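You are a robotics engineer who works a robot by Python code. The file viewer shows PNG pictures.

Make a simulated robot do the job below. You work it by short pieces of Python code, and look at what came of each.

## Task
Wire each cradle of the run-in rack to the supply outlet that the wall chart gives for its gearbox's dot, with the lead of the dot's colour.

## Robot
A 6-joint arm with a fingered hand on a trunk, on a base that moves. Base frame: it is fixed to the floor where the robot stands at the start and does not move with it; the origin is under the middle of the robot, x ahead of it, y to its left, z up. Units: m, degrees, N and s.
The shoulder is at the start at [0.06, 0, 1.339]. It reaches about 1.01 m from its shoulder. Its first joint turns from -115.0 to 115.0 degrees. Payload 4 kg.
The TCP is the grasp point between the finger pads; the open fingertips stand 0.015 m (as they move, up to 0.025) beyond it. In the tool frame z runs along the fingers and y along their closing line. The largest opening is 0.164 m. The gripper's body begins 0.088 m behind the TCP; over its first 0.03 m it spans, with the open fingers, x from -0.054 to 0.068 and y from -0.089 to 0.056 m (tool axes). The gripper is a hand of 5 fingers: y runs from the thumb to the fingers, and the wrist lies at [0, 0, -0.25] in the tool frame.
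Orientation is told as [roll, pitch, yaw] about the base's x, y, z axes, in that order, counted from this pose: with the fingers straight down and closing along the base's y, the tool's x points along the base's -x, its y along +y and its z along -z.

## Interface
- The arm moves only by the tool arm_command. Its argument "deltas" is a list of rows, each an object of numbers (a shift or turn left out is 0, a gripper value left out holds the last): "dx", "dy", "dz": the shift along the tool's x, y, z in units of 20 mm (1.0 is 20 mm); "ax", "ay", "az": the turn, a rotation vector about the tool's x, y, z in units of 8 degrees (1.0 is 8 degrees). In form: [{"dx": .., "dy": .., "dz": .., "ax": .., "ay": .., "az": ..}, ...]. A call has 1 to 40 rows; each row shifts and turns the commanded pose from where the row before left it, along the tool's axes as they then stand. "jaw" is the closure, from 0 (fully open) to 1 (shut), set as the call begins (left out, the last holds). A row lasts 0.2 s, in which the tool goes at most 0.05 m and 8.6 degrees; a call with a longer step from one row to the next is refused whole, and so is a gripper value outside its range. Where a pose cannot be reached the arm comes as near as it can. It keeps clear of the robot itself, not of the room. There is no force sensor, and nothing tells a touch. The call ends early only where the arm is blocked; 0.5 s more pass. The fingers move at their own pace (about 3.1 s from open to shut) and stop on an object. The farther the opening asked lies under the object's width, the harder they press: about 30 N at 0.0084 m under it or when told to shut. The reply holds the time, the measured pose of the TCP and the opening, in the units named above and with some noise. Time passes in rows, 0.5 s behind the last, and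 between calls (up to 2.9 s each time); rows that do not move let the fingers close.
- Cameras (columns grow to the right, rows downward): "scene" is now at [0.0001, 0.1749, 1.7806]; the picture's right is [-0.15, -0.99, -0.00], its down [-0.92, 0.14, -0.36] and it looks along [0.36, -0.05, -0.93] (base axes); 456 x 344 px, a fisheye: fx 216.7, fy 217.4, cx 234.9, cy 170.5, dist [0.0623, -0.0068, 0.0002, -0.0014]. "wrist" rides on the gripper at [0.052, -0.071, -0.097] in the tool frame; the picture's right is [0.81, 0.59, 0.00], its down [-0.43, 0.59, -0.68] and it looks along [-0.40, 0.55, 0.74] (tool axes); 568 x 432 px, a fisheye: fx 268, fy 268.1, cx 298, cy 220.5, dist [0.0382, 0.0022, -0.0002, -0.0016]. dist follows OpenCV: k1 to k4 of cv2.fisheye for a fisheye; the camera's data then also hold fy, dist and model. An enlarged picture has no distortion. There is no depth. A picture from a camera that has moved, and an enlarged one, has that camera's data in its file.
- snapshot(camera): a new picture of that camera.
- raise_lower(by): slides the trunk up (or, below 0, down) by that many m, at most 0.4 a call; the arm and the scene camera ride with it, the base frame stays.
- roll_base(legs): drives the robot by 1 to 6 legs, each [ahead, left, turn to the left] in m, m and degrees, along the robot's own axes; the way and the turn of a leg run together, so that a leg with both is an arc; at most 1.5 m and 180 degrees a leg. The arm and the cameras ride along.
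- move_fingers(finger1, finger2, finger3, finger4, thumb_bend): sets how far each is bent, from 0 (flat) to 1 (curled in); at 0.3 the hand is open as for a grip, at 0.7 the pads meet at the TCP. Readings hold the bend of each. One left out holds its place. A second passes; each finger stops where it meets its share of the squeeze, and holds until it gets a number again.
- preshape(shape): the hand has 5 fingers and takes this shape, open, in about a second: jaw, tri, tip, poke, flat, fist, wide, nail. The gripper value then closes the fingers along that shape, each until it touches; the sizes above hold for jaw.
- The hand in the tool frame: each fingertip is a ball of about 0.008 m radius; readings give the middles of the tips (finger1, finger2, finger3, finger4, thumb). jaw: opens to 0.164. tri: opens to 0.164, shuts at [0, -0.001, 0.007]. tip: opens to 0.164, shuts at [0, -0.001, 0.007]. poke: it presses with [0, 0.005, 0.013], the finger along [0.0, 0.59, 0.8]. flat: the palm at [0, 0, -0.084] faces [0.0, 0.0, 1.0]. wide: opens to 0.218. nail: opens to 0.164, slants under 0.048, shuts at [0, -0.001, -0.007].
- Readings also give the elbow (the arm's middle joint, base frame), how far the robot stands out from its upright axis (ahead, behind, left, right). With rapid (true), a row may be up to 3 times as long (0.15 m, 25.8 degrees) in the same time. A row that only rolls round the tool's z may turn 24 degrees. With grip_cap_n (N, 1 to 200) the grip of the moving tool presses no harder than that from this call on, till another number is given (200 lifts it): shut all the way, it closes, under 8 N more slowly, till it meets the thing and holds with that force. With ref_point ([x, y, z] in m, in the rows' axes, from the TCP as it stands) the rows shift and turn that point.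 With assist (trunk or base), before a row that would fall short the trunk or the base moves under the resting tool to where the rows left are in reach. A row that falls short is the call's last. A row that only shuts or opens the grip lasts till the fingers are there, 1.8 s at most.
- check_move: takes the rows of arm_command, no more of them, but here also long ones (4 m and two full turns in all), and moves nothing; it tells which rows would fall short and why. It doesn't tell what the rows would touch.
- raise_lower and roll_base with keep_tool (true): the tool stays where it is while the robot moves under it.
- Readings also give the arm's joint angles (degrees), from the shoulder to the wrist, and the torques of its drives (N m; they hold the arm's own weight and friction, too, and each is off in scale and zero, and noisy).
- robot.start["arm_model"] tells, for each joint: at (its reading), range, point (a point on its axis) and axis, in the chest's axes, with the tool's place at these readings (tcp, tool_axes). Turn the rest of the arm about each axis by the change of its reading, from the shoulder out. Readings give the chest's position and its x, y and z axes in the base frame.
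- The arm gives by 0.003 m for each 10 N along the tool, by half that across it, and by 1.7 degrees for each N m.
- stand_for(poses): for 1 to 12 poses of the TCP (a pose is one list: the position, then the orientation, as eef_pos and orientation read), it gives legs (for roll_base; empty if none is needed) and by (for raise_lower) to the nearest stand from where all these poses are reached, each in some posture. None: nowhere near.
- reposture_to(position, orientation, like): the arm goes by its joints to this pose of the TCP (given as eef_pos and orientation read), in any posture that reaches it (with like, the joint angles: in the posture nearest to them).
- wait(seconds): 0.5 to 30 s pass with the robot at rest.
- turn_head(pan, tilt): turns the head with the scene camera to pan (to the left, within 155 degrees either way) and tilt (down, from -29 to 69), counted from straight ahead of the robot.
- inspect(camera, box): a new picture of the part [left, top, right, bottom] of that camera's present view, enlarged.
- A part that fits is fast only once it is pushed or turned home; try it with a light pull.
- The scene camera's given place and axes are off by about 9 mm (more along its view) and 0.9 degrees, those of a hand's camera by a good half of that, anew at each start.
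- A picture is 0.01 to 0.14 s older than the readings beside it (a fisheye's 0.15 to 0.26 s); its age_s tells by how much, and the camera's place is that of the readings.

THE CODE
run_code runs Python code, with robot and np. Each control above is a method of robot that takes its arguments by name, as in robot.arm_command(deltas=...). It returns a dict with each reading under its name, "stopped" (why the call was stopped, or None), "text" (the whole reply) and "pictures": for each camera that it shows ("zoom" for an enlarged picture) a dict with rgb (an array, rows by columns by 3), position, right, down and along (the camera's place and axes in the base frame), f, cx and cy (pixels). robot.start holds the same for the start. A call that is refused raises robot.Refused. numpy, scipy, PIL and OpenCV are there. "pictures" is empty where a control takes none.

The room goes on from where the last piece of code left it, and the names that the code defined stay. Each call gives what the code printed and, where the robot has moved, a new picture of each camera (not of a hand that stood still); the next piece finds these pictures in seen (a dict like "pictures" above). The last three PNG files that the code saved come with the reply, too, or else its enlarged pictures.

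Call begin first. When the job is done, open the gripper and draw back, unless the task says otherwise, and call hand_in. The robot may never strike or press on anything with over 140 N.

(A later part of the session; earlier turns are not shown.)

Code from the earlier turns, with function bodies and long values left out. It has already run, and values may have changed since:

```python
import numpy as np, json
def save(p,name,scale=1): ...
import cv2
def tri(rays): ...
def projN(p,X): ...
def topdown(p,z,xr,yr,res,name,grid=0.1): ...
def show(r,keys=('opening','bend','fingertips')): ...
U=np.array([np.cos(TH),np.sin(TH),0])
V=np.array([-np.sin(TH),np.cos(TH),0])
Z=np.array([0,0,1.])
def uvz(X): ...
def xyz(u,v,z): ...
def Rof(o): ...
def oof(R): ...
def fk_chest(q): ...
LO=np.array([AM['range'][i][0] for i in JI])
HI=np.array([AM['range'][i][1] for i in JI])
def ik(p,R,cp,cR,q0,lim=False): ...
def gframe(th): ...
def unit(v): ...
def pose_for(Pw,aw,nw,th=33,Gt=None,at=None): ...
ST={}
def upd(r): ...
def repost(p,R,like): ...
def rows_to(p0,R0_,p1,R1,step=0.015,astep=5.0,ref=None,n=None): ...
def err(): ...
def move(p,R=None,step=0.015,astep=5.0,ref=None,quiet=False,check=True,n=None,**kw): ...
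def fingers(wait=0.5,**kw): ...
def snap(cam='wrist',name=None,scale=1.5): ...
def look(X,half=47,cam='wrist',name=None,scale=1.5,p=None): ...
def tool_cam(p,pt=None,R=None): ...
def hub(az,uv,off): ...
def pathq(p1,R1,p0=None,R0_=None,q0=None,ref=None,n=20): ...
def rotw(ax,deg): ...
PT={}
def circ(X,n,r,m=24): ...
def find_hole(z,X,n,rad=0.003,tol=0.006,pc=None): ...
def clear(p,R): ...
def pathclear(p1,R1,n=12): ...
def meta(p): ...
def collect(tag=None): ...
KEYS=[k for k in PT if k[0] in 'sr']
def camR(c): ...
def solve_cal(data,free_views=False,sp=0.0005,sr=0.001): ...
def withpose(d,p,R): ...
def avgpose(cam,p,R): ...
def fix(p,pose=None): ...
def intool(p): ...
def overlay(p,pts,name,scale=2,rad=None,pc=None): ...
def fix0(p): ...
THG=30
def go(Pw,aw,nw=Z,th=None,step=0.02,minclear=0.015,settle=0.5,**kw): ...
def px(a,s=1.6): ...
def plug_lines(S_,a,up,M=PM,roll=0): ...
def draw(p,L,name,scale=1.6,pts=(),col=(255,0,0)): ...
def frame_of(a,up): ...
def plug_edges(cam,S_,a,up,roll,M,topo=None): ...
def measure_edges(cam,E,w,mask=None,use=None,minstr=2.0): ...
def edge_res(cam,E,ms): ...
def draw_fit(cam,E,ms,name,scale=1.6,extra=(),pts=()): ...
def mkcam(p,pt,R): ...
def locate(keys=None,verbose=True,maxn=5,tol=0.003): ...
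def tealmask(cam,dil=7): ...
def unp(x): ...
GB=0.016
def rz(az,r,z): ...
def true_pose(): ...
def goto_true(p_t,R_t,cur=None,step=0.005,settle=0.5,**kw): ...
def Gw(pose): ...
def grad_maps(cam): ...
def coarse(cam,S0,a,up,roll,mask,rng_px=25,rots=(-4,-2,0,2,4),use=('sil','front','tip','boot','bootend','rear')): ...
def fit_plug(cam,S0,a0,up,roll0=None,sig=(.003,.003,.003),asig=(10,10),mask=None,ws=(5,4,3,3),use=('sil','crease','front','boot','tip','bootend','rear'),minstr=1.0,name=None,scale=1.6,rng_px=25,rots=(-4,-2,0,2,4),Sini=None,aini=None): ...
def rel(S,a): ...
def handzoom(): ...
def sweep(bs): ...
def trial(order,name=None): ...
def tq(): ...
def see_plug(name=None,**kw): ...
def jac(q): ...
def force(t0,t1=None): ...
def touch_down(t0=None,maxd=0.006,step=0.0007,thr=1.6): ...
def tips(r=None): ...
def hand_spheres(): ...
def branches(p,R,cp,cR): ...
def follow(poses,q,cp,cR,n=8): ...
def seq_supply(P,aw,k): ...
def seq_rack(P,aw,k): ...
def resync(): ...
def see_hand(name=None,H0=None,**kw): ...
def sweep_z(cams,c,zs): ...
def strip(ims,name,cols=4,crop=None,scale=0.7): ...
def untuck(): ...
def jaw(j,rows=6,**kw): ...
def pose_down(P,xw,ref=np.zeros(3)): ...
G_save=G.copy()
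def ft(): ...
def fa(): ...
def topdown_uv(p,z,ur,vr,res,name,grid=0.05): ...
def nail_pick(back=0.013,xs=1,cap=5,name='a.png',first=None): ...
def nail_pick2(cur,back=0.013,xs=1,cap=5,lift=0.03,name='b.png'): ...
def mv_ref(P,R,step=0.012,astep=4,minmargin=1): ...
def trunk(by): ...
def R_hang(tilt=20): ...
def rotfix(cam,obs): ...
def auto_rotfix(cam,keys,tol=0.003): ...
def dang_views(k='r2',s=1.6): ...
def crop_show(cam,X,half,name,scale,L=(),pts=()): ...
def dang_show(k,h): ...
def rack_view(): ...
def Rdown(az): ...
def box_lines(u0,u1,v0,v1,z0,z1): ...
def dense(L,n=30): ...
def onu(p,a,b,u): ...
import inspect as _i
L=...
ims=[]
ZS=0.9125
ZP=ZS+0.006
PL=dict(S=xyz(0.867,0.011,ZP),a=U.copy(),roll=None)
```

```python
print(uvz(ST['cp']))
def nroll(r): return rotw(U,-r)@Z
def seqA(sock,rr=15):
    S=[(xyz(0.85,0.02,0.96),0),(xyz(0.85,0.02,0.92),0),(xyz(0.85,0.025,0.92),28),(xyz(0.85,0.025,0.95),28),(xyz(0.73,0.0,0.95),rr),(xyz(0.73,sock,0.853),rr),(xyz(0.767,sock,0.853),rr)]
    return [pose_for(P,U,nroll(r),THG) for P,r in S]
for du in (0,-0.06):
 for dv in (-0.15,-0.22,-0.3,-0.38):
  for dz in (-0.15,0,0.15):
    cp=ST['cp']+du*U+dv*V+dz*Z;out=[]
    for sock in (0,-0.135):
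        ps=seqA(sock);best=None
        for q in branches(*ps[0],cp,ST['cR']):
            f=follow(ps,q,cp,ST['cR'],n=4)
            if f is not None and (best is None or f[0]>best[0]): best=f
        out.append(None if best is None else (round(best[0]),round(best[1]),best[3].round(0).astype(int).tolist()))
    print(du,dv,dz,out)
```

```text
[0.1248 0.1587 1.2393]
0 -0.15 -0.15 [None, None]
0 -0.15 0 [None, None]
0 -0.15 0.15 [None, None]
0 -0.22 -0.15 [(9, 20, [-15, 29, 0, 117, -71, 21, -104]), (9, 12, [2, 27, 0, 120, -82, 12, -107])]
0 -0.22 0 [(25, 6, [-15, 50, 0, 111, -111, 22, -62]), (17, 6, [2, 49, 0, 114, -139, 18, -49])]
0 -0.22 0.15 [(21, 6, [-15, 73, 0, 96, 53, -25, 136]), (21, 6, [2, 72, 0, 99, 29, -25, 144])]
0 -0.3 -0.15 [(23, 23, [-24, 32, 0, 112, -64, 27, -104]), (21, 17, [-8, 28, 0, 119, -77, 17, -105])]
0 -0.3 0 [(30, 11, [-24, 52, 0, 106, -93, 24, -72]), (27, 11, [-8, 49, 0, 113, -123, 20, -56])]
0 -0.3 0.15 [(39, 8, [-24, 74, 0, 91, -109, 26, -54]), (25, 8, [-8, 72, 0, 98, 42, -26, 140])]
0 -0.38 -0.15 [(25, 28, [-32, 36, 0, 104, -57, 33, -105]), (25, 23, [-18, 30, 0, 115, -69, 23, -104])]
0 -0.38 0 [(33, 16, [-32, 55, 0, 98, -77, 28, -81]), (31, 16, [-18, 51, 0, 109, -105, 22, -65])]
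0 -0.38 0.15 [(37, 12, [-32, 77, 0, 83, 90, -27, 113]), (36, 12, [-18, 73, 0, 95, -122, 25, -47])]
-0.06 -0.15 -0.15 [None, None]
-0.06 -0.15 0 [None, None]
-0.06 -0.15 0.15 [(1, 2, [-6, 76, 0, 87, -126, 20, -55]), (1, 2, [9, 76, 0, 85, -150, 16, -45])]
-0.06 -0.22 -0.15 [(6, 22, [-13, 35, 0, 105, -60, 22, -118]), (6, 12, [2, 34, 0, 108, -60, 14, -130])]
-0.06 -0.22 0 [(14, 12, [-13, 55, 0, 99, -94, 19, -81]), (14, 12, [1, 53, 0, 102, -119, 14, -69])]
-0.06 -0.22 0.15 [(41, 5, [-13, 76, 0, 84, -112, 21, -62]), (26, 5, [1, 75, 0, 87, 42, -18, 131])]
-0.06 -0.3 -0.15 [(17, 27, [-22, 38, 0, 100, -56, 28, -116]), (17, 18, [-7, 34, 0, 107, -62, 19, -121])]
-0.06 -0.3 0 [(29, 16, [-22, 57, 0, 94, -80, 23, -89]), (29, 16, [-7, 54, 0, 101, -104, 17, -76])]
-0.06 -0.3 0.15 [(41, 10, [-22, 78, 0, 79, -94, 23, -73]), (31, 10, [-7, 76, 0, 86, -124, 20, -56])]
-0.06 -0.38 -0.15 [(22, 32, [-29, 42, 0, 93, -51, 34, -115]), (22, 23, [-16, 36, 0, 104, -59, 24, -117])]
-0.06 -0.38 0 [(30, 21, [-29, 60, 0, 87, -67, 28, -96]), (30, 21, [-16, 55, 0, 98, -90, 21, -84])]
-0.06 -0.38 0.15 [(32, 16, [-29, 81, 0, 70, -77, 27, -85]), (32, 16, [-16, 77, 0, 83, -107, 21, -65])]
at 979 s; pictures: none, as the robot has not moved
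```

```python
print({k:v for k,v in ST['r'].items() if k not in('text','pictures','fingertips')})
move(ST['cp_']-0.13*U+0.04*Z+0.12*V,step=0.025)
r=upd(robot.roll_base(legs=[[-0.03,-0.30,0]]));resync();print(uvz(ST['cp']),uvz(ST['cR'][:,0]),uvz(ST['p']))
upd(robot.preshape(shape='jaw'));jaw(0.2,3,grip_cap_n=200)
fingers(finger1=0.4,finger2=0.4,finger3=0.4,finger4=0.4,thumb_bend=0.4)
fingers(thumb_bend=1.0,wait=1.5);fingers(finger2=1.0,wait=1.5);fingers(finger3=1.0,wait=1.5)
fingers(finger1=0.6,finger4=0.6,wait=1);print(ST['r']['bend'],fa(),tips())
```

```text
{'stopped': None, 'time_s': 978.5, 'eef_pos': [0.8105, -0.2754, 1.0145], 'orientation': [0.1, -0.2, -19.4], 'opening': 0.0256, 'shape': 'nail', 'bend': [0.0, 0.7, 0.7, 0.08, 0.58], 'joint angles': [11.7, 54.1, 0.0, 63.0, 0.2, 62.7, -102.4], 'joint torques': [1.07, -26.95, 0.52, -9.52, -0.06, -0.19, -0.05], 'elbow': [0.4841, -0.0733, 1.4158], "joints allow a turn about the tool's z of": [270.0, -70.0], 'trunk travel left (down, up)': [-0.768, 0.222], 'robot x, y, heading': [0.1665, 0.1087, -20.0], 'stands out': [0.858, 0.351, 0.319, 0.308], 'chest position': [0.1708, 0.1076, 1.2393], 'chest axes': [[0.9397, -0.3421, -0.0022], [0.3421, 0.9397, -0.0003], [0.0021, -0.0004, 1.0]], 'head pan, tilt': [-20.0, 50.0]}
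G [0.7236 0.1287 1.0467] err mm [-0.4  3.1 -1. ] deg [-0.01 -0.36 -0.05] q [  2.2  28.5   0.  100.8   0.   50.3 -92.8]
[ 0.0905 -0.1443  1.2393] [ 0.9999 -0.0069 -0.0016] [ 0.6913 -0.1682  1.0542]
[0.6, 0.89, 0.8, 0.6, 1.0] [[28, -9, 7], [-7, -9, -29], [-1, -2, -14], [-28, -10, 6], [0, 30, -47]] {'f1': array([ 3.7,  2.5, 27.6]), 'f4': array([  3.5,   3.5, -28.2])}
at 998 s; pictures: scene, wrist
```

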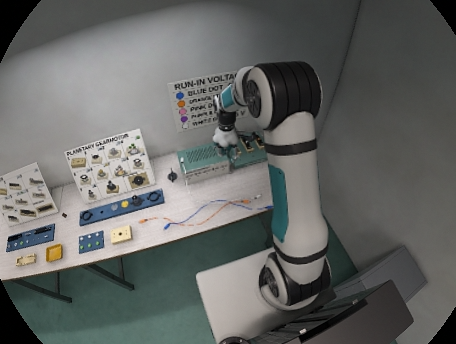

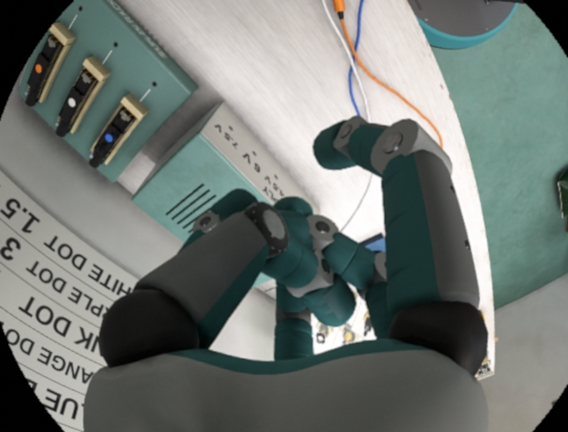

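```python
trunk(-0.07) if False else None
move(ST['cp_']+0.05*Z,step=0.025,quiet=True)
trunk(-0.07)
p1,R1=pose_for(xyz(0.78,-0.02,1.0),U,nroll(10),THG)
print(branches(p1,R1,ST['cp'],ST['cR']),pathq(p1,R1),pathclear(p1,R1))
```

```text
trunk 1.171 (array([0.5638, 2.2146, 0.7526]), array([0.0534, 0.0773, 0.0439])) [ 0.3326 -0.1545  1.4744]
[array([ -18.2605,   27.8662,    0.    ,  105.0778,  -41.8641,   26.3026, -130.1534]), array([-18.2605,  27.8662,   0.    , 105.0778, 138.1359, -26.3026,  49.8466])] {'q': array([ -18.2801,   27.8732,    0.    ,  105.0692,  -41.8593,   26.3329, -130.1442]), 'margin': np.float64(25.871090669152366), 'j6': np.float64(26.33292011688093), 'jump': np.float64(2.465010429032219)} 0.07608550523591345
at 1000 s; pictures: scene, wrist
```

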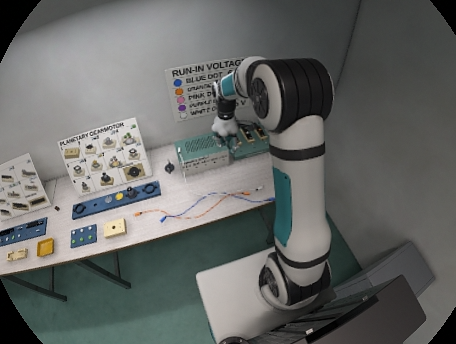

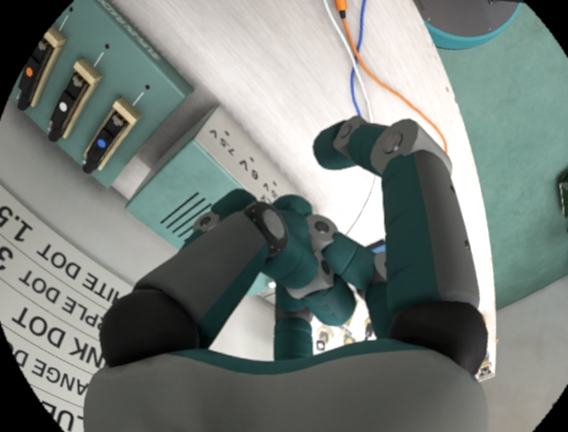

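```python
go(xyz(0.72,-0.05,0.985),U,nroll(10))
pc=locate();overlay(pc,[PT[k] for k in KEYS],'a.png',1.6)
go(xyz(0.851,0.015,0.955),U,nroll(5))
cur=see_plug('b.png')
pc=fix(snap());draw(pc,L,'c.png')
```

```text
G [ 0.7221 -0.0495  0.9851] err mm [2.1 0.5 0.1] deg [-0.25  0.19  0.18] q [ -17.3   21.5    0.   118.   -52.6   21.5 -119.4]
locate [] corr mm [0. 0. 0.] deg [0. 0. 0.] res None
G [0.851  0.0157 0.9546] err mm [ 0.   0.7 -0.4] deg [-0.06  0.13  0.09] q [ -17.9   41.3    0.    89.5  -32.1   24.9 -137.4]
plug [0.8672 0.011  0.9185] [ 0.98   -0.1986 -0.0097] score 39.8 98 [-0.03  0.54  1.61] [-0.6  1.9]
at 1008 s; pictures: scene, wrist, a.png, b.png, c.png
```

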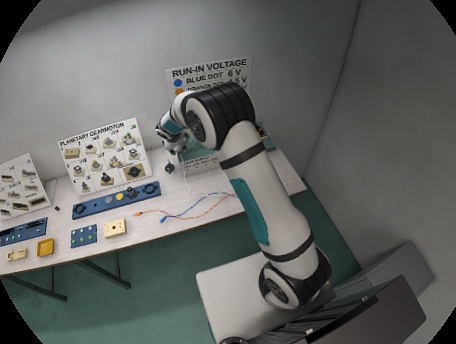

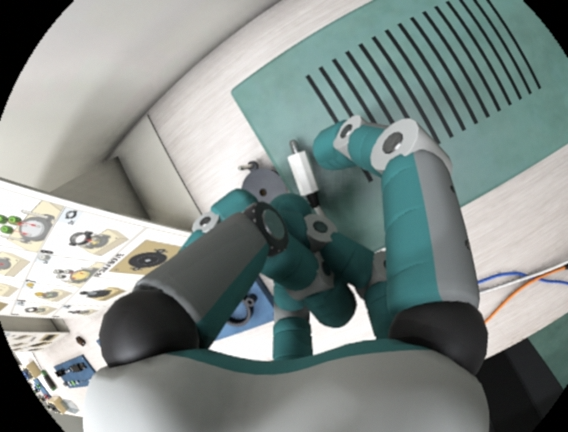

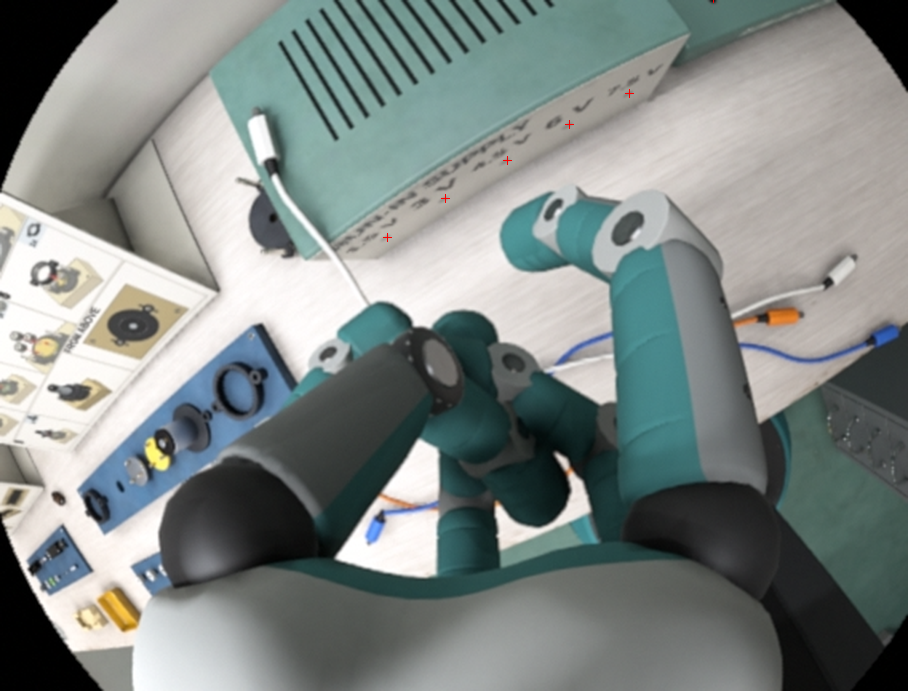

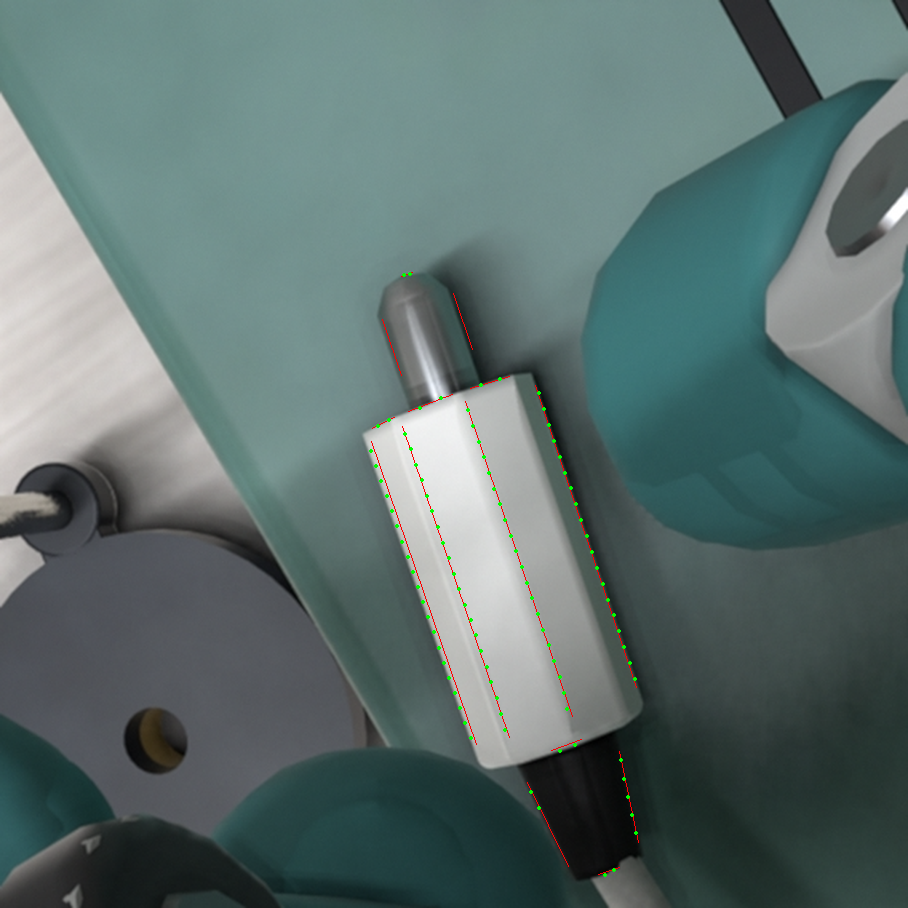

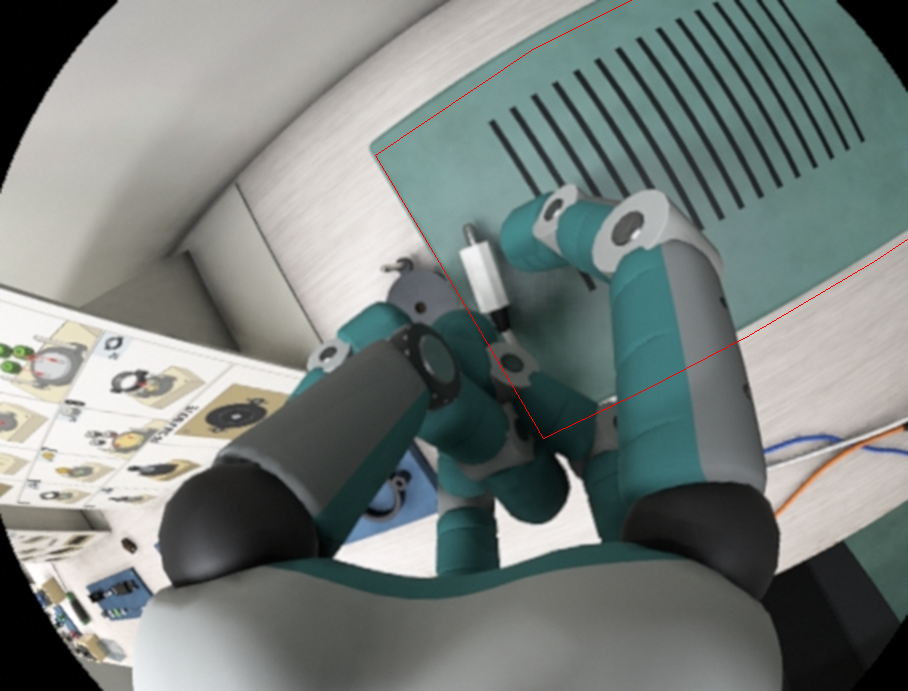

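```python
HB=[228,112,338,222]
def tipsw(pose=None):
    pt,R=true_pose() if pose is None else pose;T=np.array(ST['r']['fingertips'])
    return [(uvz(pt+R@T[i])*1000).round(1) for i in (0,3)]
def nrl(a,r): return rotw(a,-r)@Z
fingers(finger1=0.635,finger4=0.635,wait=0.5);print(tips())
Pg=PL['S']-GB*PL['a']
goto_true(*pose_for(Pg+0.016*Z,PL['a'],nrl(PL['a'],5),THG),cur,step=0.006)
cur=see_plug();Pg=PL['S']-GB*PL['a']
goto_true(*pose_for(Pg+0.005*Z,PL['a'],nrl(PL['a'],5),THG),cur,step=0.004)
print(tipsw());t0=tq();touch_down(t0,maxd=0.006,step=0.0007,thr=1.2);print(tipsw(),tips())
save(handzoom(),'a.png',1.5)
```

```text
{'f1': array([ 1.7,  1. , 21.1]), 'f4': array([  0.8,   1.5, -22.6])}
G [0.8516 0.0139 0.9343] err mm [ 0.2  0.4 -0.3] deg [0.01 0.32 0.14] q [ -19.8   45.2    0.    85.9  -38.9   30.4 -119.9]
plug [0.8651 0.0117 0.9185] [ 0.9805 -0.1965 -0.0042] score 40.8 95 [-2.28  0.19 -0.18] [-0.2 -0.1]
G [0.851  0.015  0.9237] err mm [ 0.5  1.9 -0.3] deg [0.12 0.52 0.23] q [ -19.7   46.3    0.    85.8  -39.9   29.6 -118.9]
[array([848.1,  -6.4, 925.6]), array([855.7,  36.5, 922.3])]
0.7 cmd z 0.9234 [0.8505 0.0144 0.9228] [ 0.1  0.1 -0.1] [-0.2  -0.02  0.02]
1.4 cmd z 0.9227 [0.8505 0.0144 0.9208] [-0.2  0.1  0.4] [-0.19 -0.07 -0.03]
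2.1 cmd z 0.9220 [0.8504 0.0146 0.9208] [-0.4 -0.2  0.4] [ 0.06 -0.09 -0.09]
2.8 cmd z 0.9213 [0.8507 0.0147 0.9212] [0.1 0.1 0.2] [0.27 0.04 0.05]
3.5 cmd z 0.9206 [0.8507 0.0158 0.9199] [-0.  -0.2  0.9] [ 0.35 -0.03 -0.03]
4.2 cmd z 0.9199 [0.8509 0.015  0.9201] [-0.3  0.2  3. ] [1.92 0.14 0.1 ]
[array([848.2,  -6.5, 924.9]), array([856.1,  37.1, 919.6])] {'f1': array([ 1.6,  2.9, 22. ]), 'f4': array([  0.8,   1.5, -22.6])}
at 1015 s; pictures: scene, wrist, a.png
```

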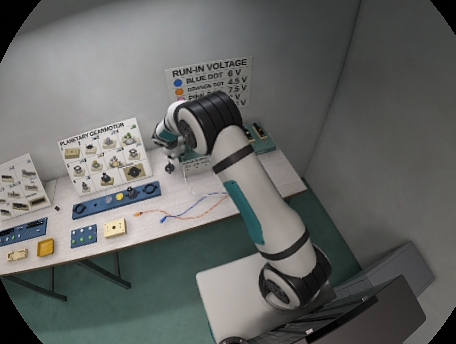

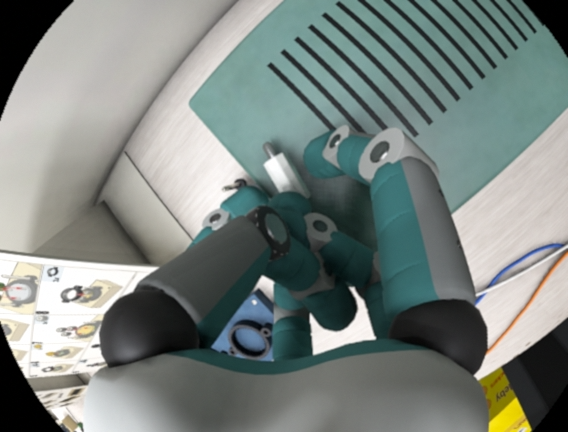

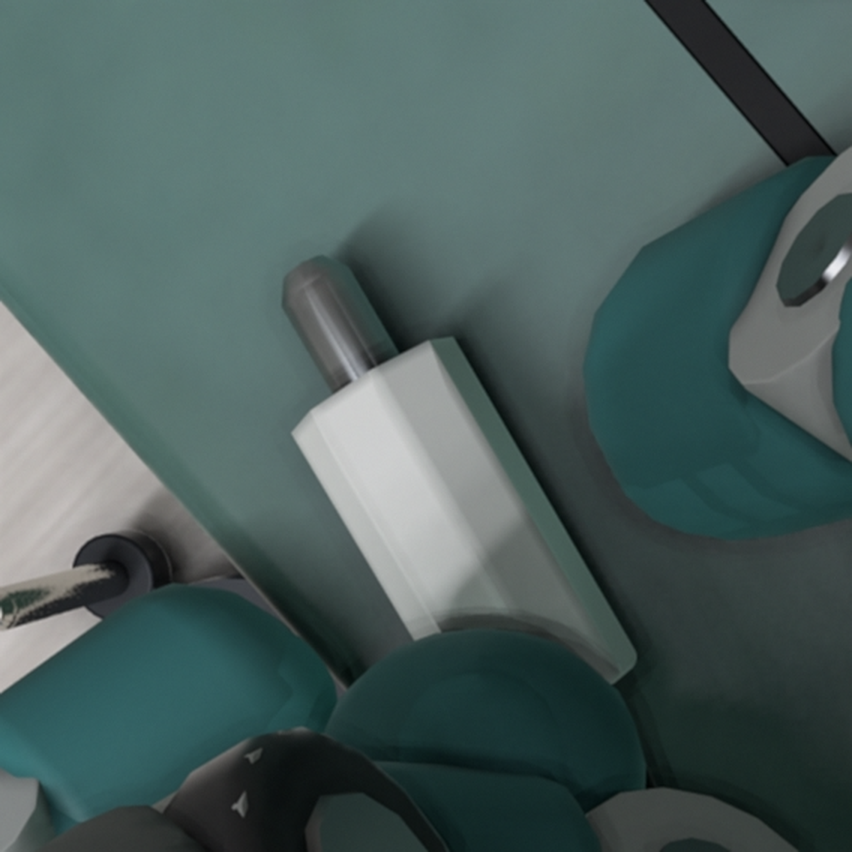

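```python
move(ST['cp_']+0.001*Z,quiet=True)
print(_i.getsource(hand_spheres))
z=robot.inspect(camera='scene',box=[150,125,210,185])['pictures']['zoom'];save(z,'a.png',2)
pt,R=true_pose()
for c,rad in hand_spheres():
    x=uvz(pt+R@c)*1000;print((np.array(c)*1000).round(0),rad,x.round(0),'gap %.1f'%(x[2]-rad*1000-ZS*1000))
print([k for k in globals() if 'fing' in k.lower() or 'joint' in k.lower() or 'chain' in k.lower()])
```

```text
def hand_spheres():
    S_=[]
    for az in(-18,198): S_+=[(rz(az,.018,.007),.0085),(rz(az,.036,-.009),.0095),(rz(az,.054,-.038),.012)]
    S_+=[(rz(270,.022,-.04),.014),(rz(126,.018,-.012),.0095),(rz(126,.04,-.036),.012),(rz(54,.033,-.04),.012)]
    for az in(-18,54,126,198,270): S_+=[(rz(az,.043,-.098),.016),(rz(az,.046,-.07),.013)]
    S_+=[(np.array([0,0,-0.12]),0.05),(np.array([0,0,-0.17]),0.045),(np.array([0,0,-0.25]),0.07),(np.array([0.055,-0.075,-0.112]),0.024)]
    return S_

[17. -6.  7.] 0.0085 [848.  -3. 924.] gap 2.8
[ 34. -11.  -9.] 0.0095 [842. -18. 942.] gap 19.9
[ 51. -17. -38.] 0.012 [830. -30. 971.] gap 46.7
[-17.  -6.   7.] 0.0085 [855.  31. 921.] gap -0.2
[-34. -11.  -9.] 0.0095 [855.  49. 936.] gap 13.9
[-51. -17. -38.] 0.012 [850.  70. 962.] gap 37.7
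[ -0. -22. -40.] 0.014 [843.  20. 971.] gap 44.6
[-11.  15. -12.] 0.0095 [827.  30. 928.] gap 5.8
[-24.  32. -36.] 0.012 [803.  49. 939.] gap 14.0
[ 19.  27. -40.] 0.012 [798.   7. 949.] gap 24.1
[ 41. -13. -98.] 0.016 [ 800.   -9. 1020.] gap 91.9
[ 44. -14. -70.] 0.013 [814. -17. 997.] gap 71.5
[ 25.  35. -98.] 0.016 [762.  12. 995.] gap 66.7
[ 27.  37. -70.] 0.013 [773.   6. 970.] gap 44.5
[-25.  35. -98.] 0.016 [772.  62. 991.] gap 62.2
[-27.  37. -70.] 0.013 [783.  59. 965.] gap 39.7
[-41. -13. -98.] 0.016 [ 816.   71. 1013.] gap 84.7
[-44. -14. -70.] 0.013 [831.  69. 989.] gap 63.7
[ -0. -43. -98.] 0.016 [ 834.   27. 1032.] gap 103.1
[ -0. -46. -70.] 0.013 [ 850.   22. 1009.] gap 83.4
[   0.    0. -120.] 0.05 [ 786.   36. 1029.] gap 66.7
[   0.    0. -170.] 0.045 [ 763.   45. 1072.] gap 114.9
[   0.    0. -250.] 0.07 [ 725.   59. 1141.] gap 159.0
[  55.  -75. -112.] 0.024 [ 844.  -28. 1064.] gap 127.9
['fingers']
at 1016 s; pictures: scene, wrist, a.png
```

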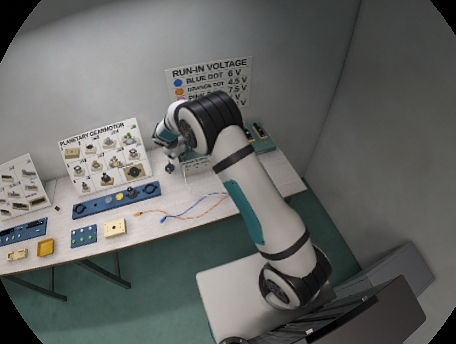

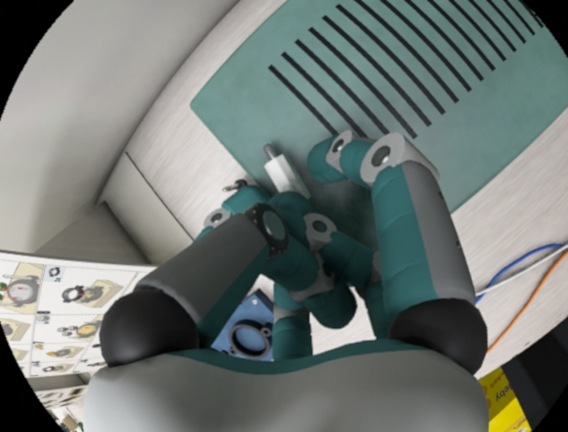

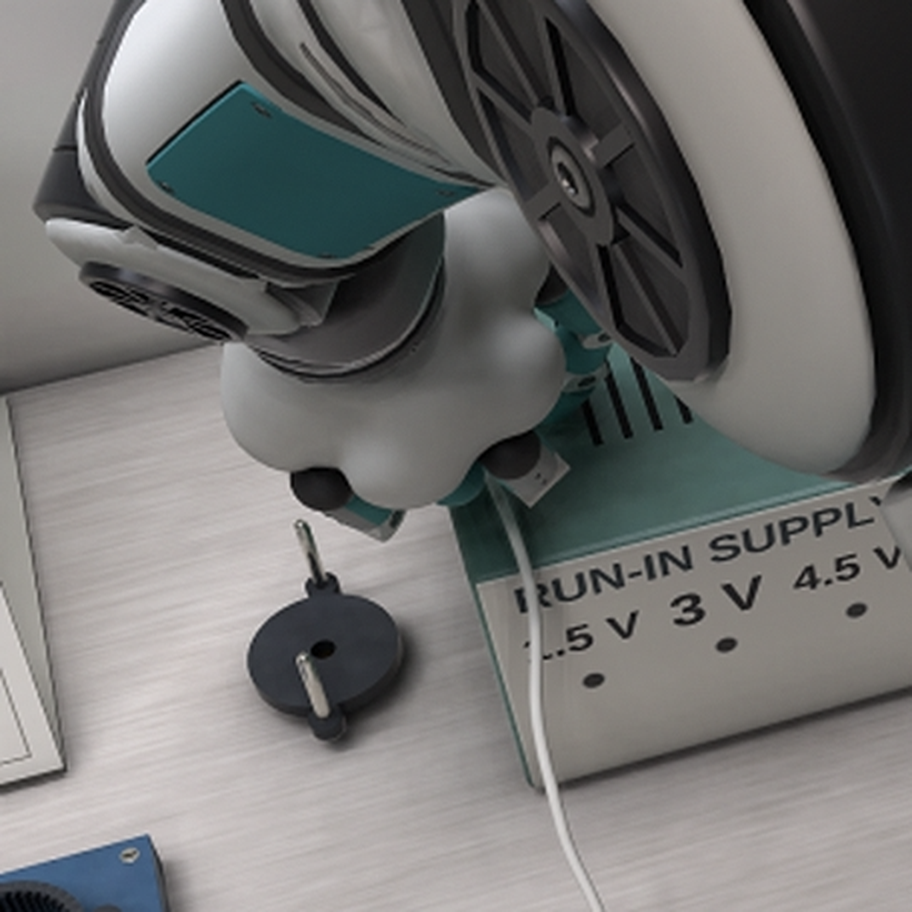

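```python
ims=[]
for i in range(4):
    upd(robot.wait(seconds=0.7));print(ST['r']['bend'],tips(),force(t0).round(1));ims.append(robot.inspect(camera='wrist',box=[190,100,430,280])['pictures']['zoom'])
strip(ims,'a.png',cols=2,scale=1)
```

```text
[0.62, 0.9, 0.81, 0.62, 1.0] {'f1': array([ 2.9,  2.8, 21.6]), 'f4': array([  3. ,   1.6, -21.7])} [ 0.4 -0.1  0.2]
[0.63, 0.9, 0.81, 0.64, 1.0] {'f1': array([ 1.4,  1.3, 21.2]), 'f4': array([  1.6,   2.1, -20.3])} [0.3 1.  0.4]
[0.63, 0.9, 0.81, 0.61, 1.0] {'f1': array([ 1.4,  1.3, 21.2]), 'f4': array([  2.1,  -0.6, -23. ])} [0.1 0.5 0.6]
[0.63, 0.9, 0.81, 0.63, 1.0] {'f1': array([ 1.4,  1.3, 21.2]), 'f4': array([  1.1,   2.5, -21.2])} [0.3 0.  0. ]
at 1018 s; pictures: scene, wrist, a.png
```

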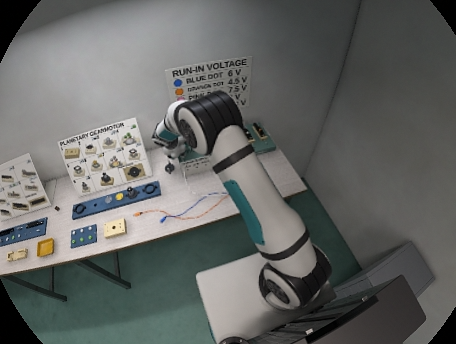

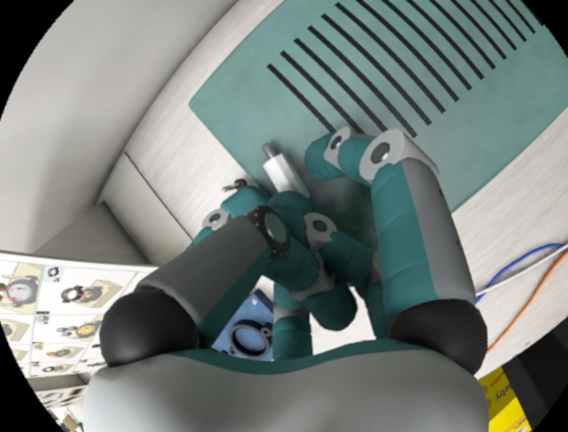

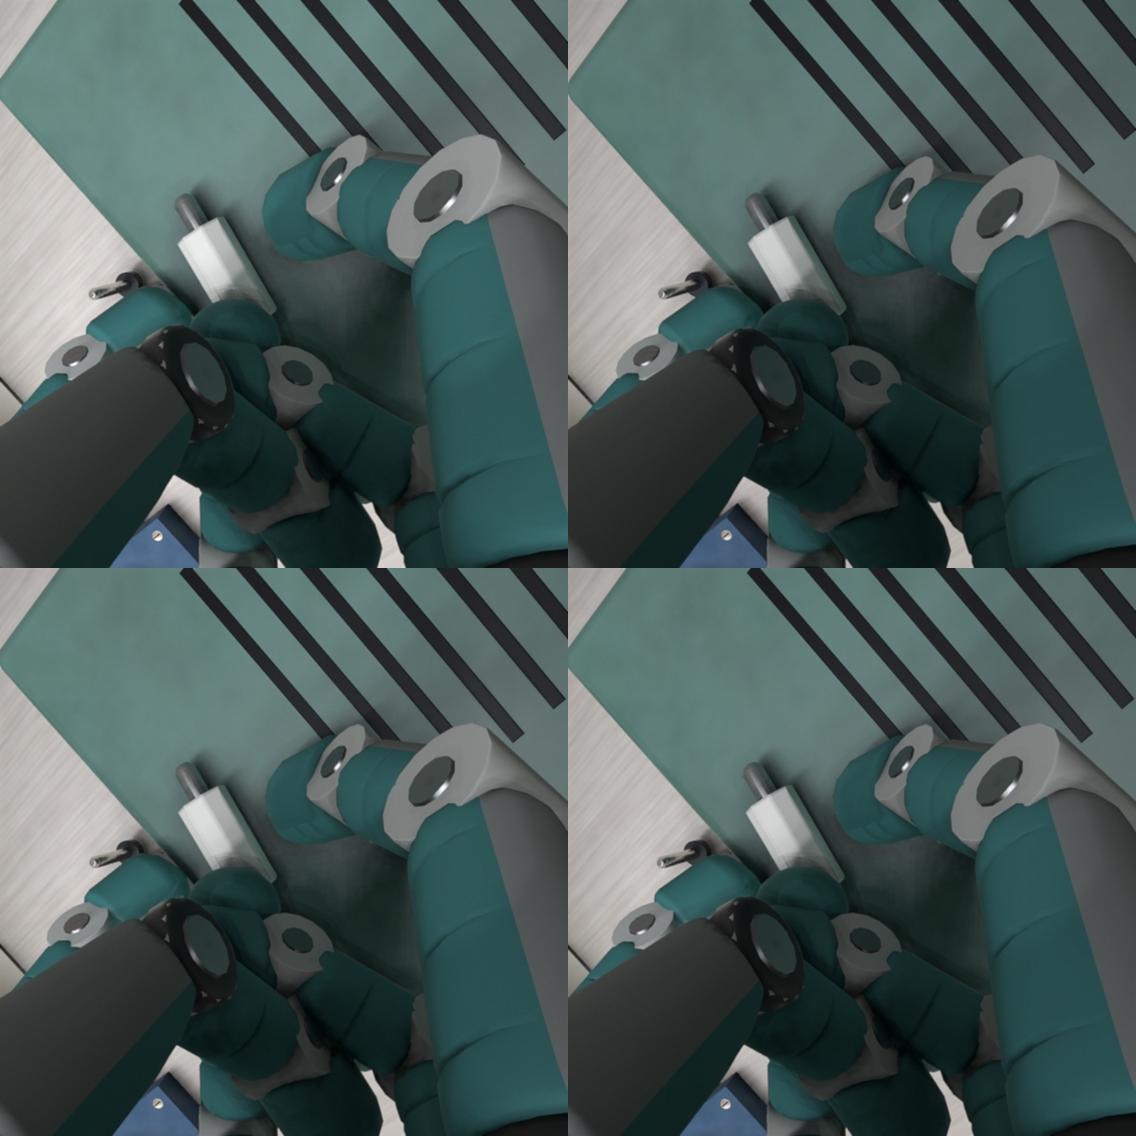

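```python
def gray(p): return cv2.cvtColor(np.asarray(p['rgb']).astype(np.uint8),cv2.COLOR_RGB2GRAY)
g=[gray(i) for i in ims];print(g[0].shape)
for nm,(x0,y0,x1,y1) in dict(f1pip=(390,150,490,250),f1dip=(305,140,365,220),f4=(45,335,110,375),plug=(170,190,250,270)).items():
    T=g[0][y0:y1,x0:x1]
    print(nm,[tuple(np.array(cv2.minMaxLoc(cv2.matchTemplate(a,T,cv2.TM_CCOEFF_NORMED))[3])-[x0,y0]) for a in g])
```

```text
(568, 568)
f1pip [(np.int64(0), np.int64(0)), (np.int64(-6), np.int64(16)), (np.int64(-6), np.int64(16)), (np.int64(-6), np.int64(16))]
f1dip [(np.int64(0), np.int64(0)), (np.int64(0), np.int64(19)), (np.int64(0), np.int64(19)), (np.int64(0), np.int64(19))]
f4 [(np.int64(0), np.int64(0)), (np.int64(3), np.int64(0)), (np.int64(2), np.int64(-1)), (np.int64(-1), np.int64(0))]
plug [(np.int64(0), np.int64(0)), (np.int64(2), np.int64(-1)), (np.int64(1), np.int64(1)), (np.int64(0), np.int64(0))]
at 1018 s; pictures: none, as the robot has not moved
```

```python
BX=[190,100,430,280]
def trk(a,g0=g[0]):
    o=[]
    for nm,(x0,y0,x1,y1) in dict(f1pip=(390,150,490,250),f1dip=(305,140,365,220),f4=(45,335,110,375),plug=(170,190,250,270)).items():
        o.append((np.array(cv2.minMaxLoc(cv2.matchTemplate(a,g0[y0:y1,x0:x1],cv2.TM_CCOEFF_NORMED))[3])-[x0,y0]).tolist())
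    return o
for i in range(14):
    upd(robot.wait(seconds=0.5));z=robot.inspect(camera='wrist',box=BX)['pictures']['zoom']
    print(ST['r']['time_s'],ST['r']['bend'][0],ST['r']['fingertips'][0],trk(gray(z)))
```

```text
1019.0 0.63 [0.0212, -0.0067, 0.0068] [[-6, 16], [0, 19], [2, 0], [1, 0]]
1019.5 0.63 [0.0212, -0.0067, 0.0068] [[-6, 16], [0, 19], [2, 0], [1, 0]]
1020.0 0.63 [0.0212, -0.0067, 0.0068] [[-6, 16], [0, 19], [1, -1], [1, 0]]
1020.5 0.63 [0.0212, -0.0067, 0.0068] [[-6, 16], [0, 19], [3, -2], [2, 0]]
1021.0 0.63 [0.0212, -0.0067, 0.0068] [[-6, 16], [0, 19], [4, 5], [0, 0]]
1021.5 0.63 [0.0212, -0.0067, 0.0068] [[-6, 16], [0, 19], [0, -1], [1, 0]]
1022.0 0.63 [0.0212, -0.0067, 0.0068] [[-6, 16], [0, 19], [1, 0], [1, 0]]
1022.5 0.63 [0.0212, -0.0067, 0.0068] [[-6, 16], [0, 19], [2, 0], [1, 0]]
1023.0 0.63 [0.0212, -0.0067, 0.0068] [[-6, 16], [0, 19], [2, 0], [1, 0]]
1023.6 0.63 [0.0212, -0.0067, 0.0068] [[-6, 16], [0, 19], [1, 0], [1, 0]]
1024.1 0.63 [0.0212, -0.0067, 0.0068] [[-6, 16], [0, 19], [2, 0], [1, 0]]
1024.6 0.63 [0.0212, -0.0067, 0.0068] [[-6, 16], [0, 19], [1, 0], [1, 0]]
1025.1 0.63 [0.0212, -0.0067, 0.0068] [[-6, 16], [0, 19], [2, 0], [1, 0]]
1025.6 0.63 [0.0212, -0.0067, 0.0068] [[-6, 16], [0, 19], [1, 0], [1, 0]]
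at 1026 s; pictures: scene, wrist, 1312_zoom.png, 1314_zoom.png, 1316_zoom.png
```

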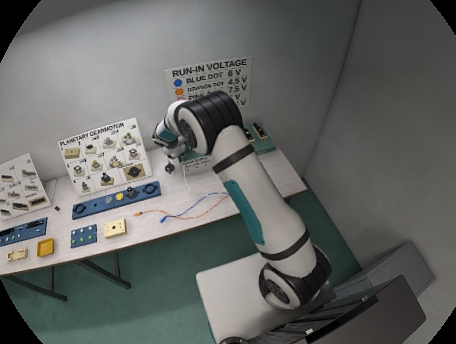

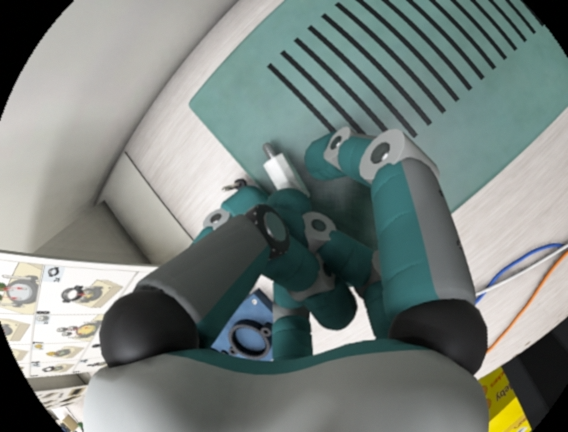

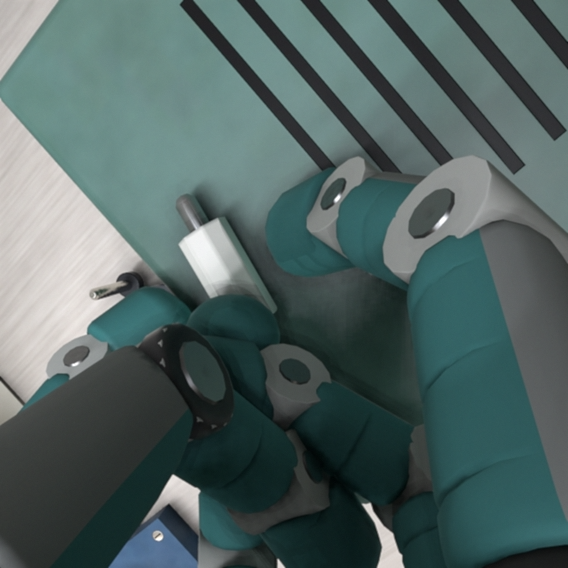

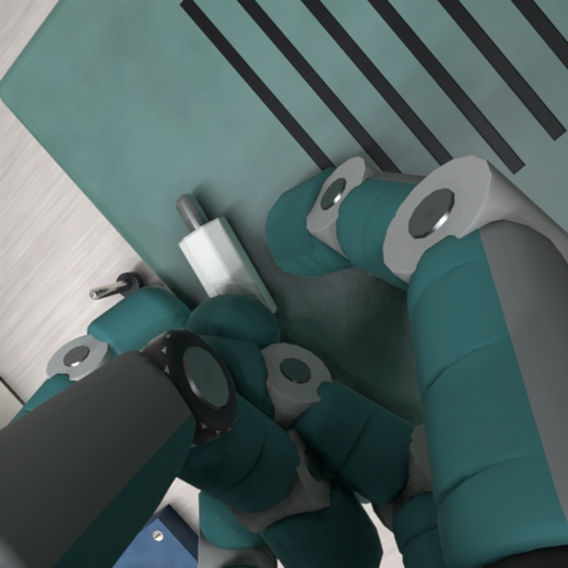

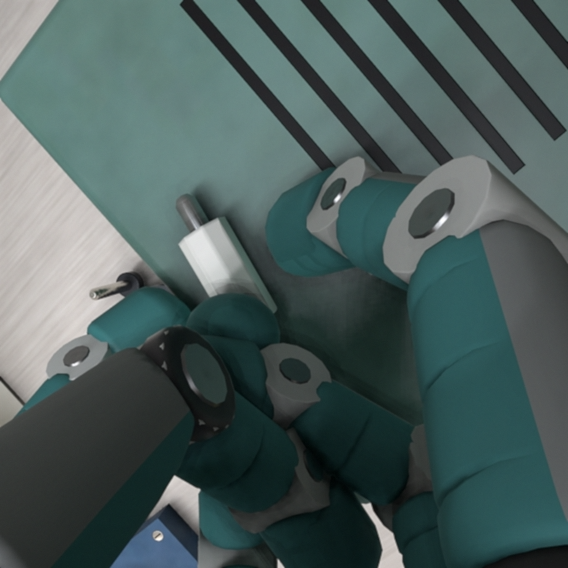

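```python
ims=[]
move(ST['cp_']+0.0015*Z,quiet=True)
fingers(finger1=0.66,finger4=0.66,wait=0.5);print(tips(),tipsw());ims.append(handzoom())
a1=rotw(Z,-6)@U
goto_true(*pose_for(xyz(0.8505,0.022,0.9215),a1,nrl(a1,5),THG),step=0.002,astep=1.5);print(tipsw(),force(t0).round(1));ims.append(handzoom())
a1=rotw(Z,-3)@U
goto_true(*pose_for(xyz(0.8505,0.0265,0.9195),a1,nrl(a1,12),THG),step=0.002,astep=1.5);print(tipsw(),force(t0).round(1));ims.append(handzoom())
strip(ims,'a.png',cols=3,scale=0.9)
PL.update(S=xyz(0.8665,0.021,ZP));cur=see_plug('b.png',rng_px=60)
```

```text
{'f1': array([ 0.2, -0.1, 14.6]), 'f4': array([ -0.1,   1.1, -13.7])} [array([846.8,  -0.1, 924.6]), array([852.3,  27.7, 923.4])]
G [0.8531 0.0216 0.9216] err mm [1.5 0.7 1.2] deg [-0.12  0.17  0.26] q [ -19.5   45.9    0.    87.   -39.6   26.2 -123.7]
[array([850.9,   5.8, 924.2]), array([854.3,  36.9, 921. ])] [-0.4 -1.   4.1]
G [0.8502 0.026  0.9189] err mm [0.5 0.4 1. ] deg [-0.19  0.06 -0.1 ] q [ -21.7   47.5    0.    85.   -45.6   31.4 -122.1]
[array([845.6,  20. , 924. ]), array([850.2,  45.6, 917.1])] [-0.1 -0.3  5.3]
plug [0.8667 0.0239 0.9185] [ 0.99   -0.1405 -0.0112] score 39.6 82 [-0.37  0.18 -2.87] [-0.6 -3.3]
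at 1033 s; pictures: scene, wrist, a.png, b.png
```

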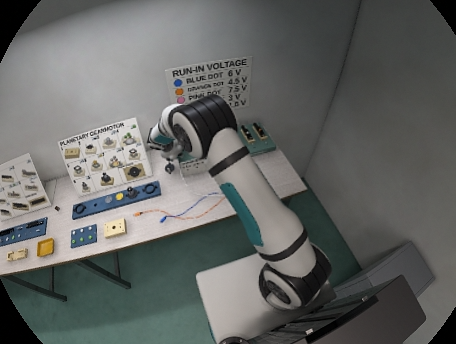

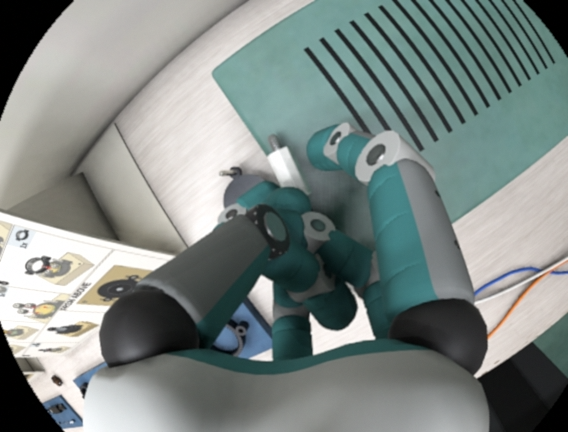

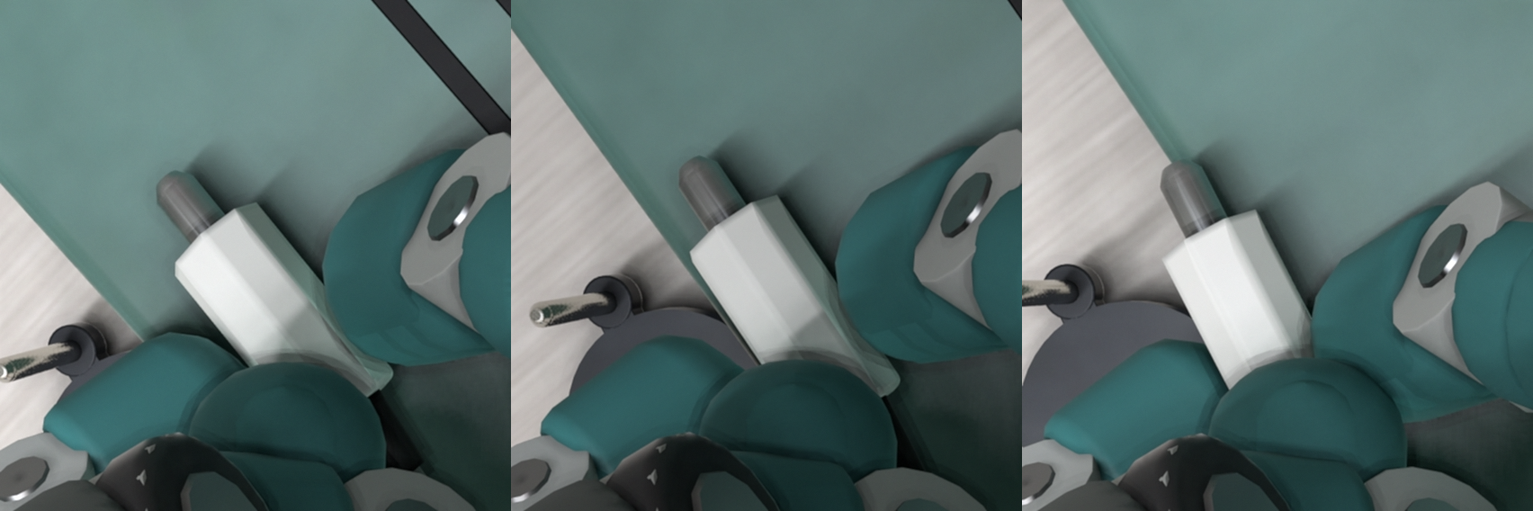

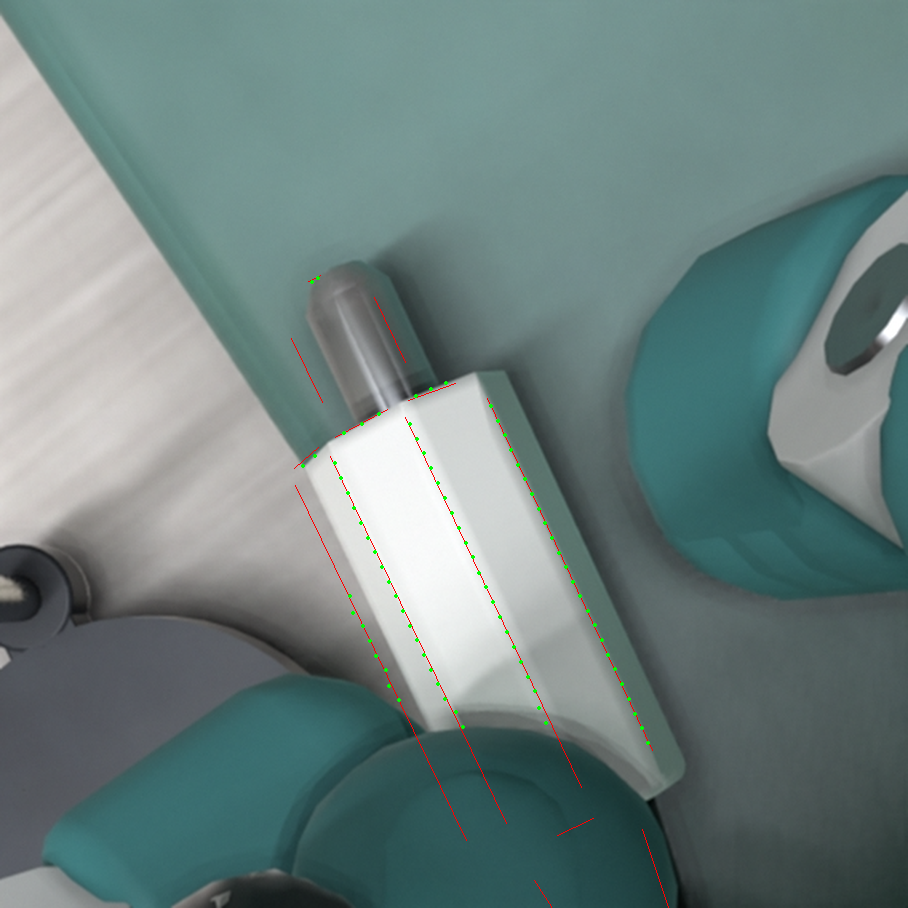

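```python
ims=[]
for i in range(12):
    upd(robot.wait(seconds=0.5));ims.append(handzoom())
    print(ST['r']['time_s'],ST['r']['bend'],(np.array(ST['r']['fingertips'])*1000).round(1).tolist(),force(t0).round(1))
strip(ims,'a.png',cols=4,scale=0.6)
```

```text
1033.5 [0.62, 0.91, 0.82, 0.66, 1.0] [[24.6, -5.9, 7.2], [-7.0, -13.1, -31.6], [2.3, -7.8, -13.4], [-14.2, -4.5, 7.2], [-0.3, 31.2, -47.6]] [ 1.4 -0.3  2.4]
1034.0 [0.62, 0.91, 0.82, 0.66, 1.0] [[24.6, -5.9, 7.2], [-7.0, -13.1, -31.6], [2.3, -7.8, -13.4], [-14.2, -4.5, 7.2], [-0.3, 31.2, -47.6]] [ 1.4 -0.3  2.5]
1034.5 [0.62, 0.91, 0.82, 0.66, 1.0] [[24.6, -5.9, 7.2], [-7.0, -13.1, -31.6], [2.3, -7.8, -13.4], [-14.2, -4.5, 7.2], [-0.2, 31.3, -48.7]] [ 1.3 -0.4  2.5]
1035.0 [0.62, 0.91, 0.82, 0.66, 1.0] [[24.6, -5.9, 7.2], [-7.0, -13.1, -31.6], [2.3, -7.8, -13.4], [-14.2, -4.5, 7.2], [-0.2, 31.0, -48.1]] [ 1.3 -0.3  2.6]
1035.6 [0.62, 0.91, 0.82, 0.66, 1.0] [[24.6, -5.9, 7.2], [-7.0, -13.1, -31.6], [2.3, -7.8, -13.4], [-14.2, -4.5, 7.2], [0.8, 31.4, -49.6]] [ 1.6 -0.2  2.4]
1036.1 [0.62, 0.91, 0.82, 0.66, 1.0] [[24.6, -5.9, 7.2], [-7.0, -13.1, -31.6], [2.3, -7.8, -13.4], [-14.2, -4.5, 7.2], [0.8, 31.6, -47.7]] [ 1.3 -0.3  2.4]
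1036.6 [0.62, 0.91, 0.82, 0.66, 1.0] [[24.6, -5.9, 7.2], [-7.0, -13.1, -31.6], [2.3, -7.8, -13.4], [-14.2, -4.5, 7.2], [-0.5, 31.2, -49.1]] [ 1.4 -0.3  2.3]
1037.1 [0.62, 0.91, 0.82, 0.66, 1.0] [[24.6, -5.9, 7.2], [-7.0, -13.1, -31.6], [2.3, -7.8, -13.4], [-14.2, -4.5, 7.2], [0.9, 30.7, -47.7]] [ 1.3 -0.3  2.6]
1037.6 [0.62, 0.91, 0.82, 0.66, 1.0] [[24.6, -5.9, 7.2], [-7.0, -13.1, -31.6], [2.3, -7.8, -13.4], [-14.2, -4.5, 7.2], [0.9, 30.7, -47.7]] [ 1.3 -0.3  2.6]
1038.1 [0.62, 0.91, 0.82, 0.66, 1.0] [[24.6, -5.9, 7.2], [-7.0, -13.1, -31.6], [2.3, -7.8, -13.4], [-14.2, -4.5, 7.2], [0.5, 31.4, -48.9]] [ 1.3 -0.4  2.7]
1038.6 [0.62, 0.91, 0.82, 0.66, 1.0] [[24.6, -5.9, 7.2], [-7.0, -13.1, -31.6], [2.3, -7.8, -13.4], [-14.2, -4.5, 7.2], [0.3, 31.0, -47.3]] [ 1.3 -0.4  2.5]
1039.1 [0.62, 0.91, 0.82, 0.66, 1.0] [[24.6, -5.9, 7.2], [-7.0, -13.1, -31.6], [2.3, -7.8, -13.4], [-14.2, -4.5, 7.2], [0.2, 30.7, -49.2]] [ 1.3 -0.4  2.6]
at 1039 s; pictures: scene, wrist, a.png
```

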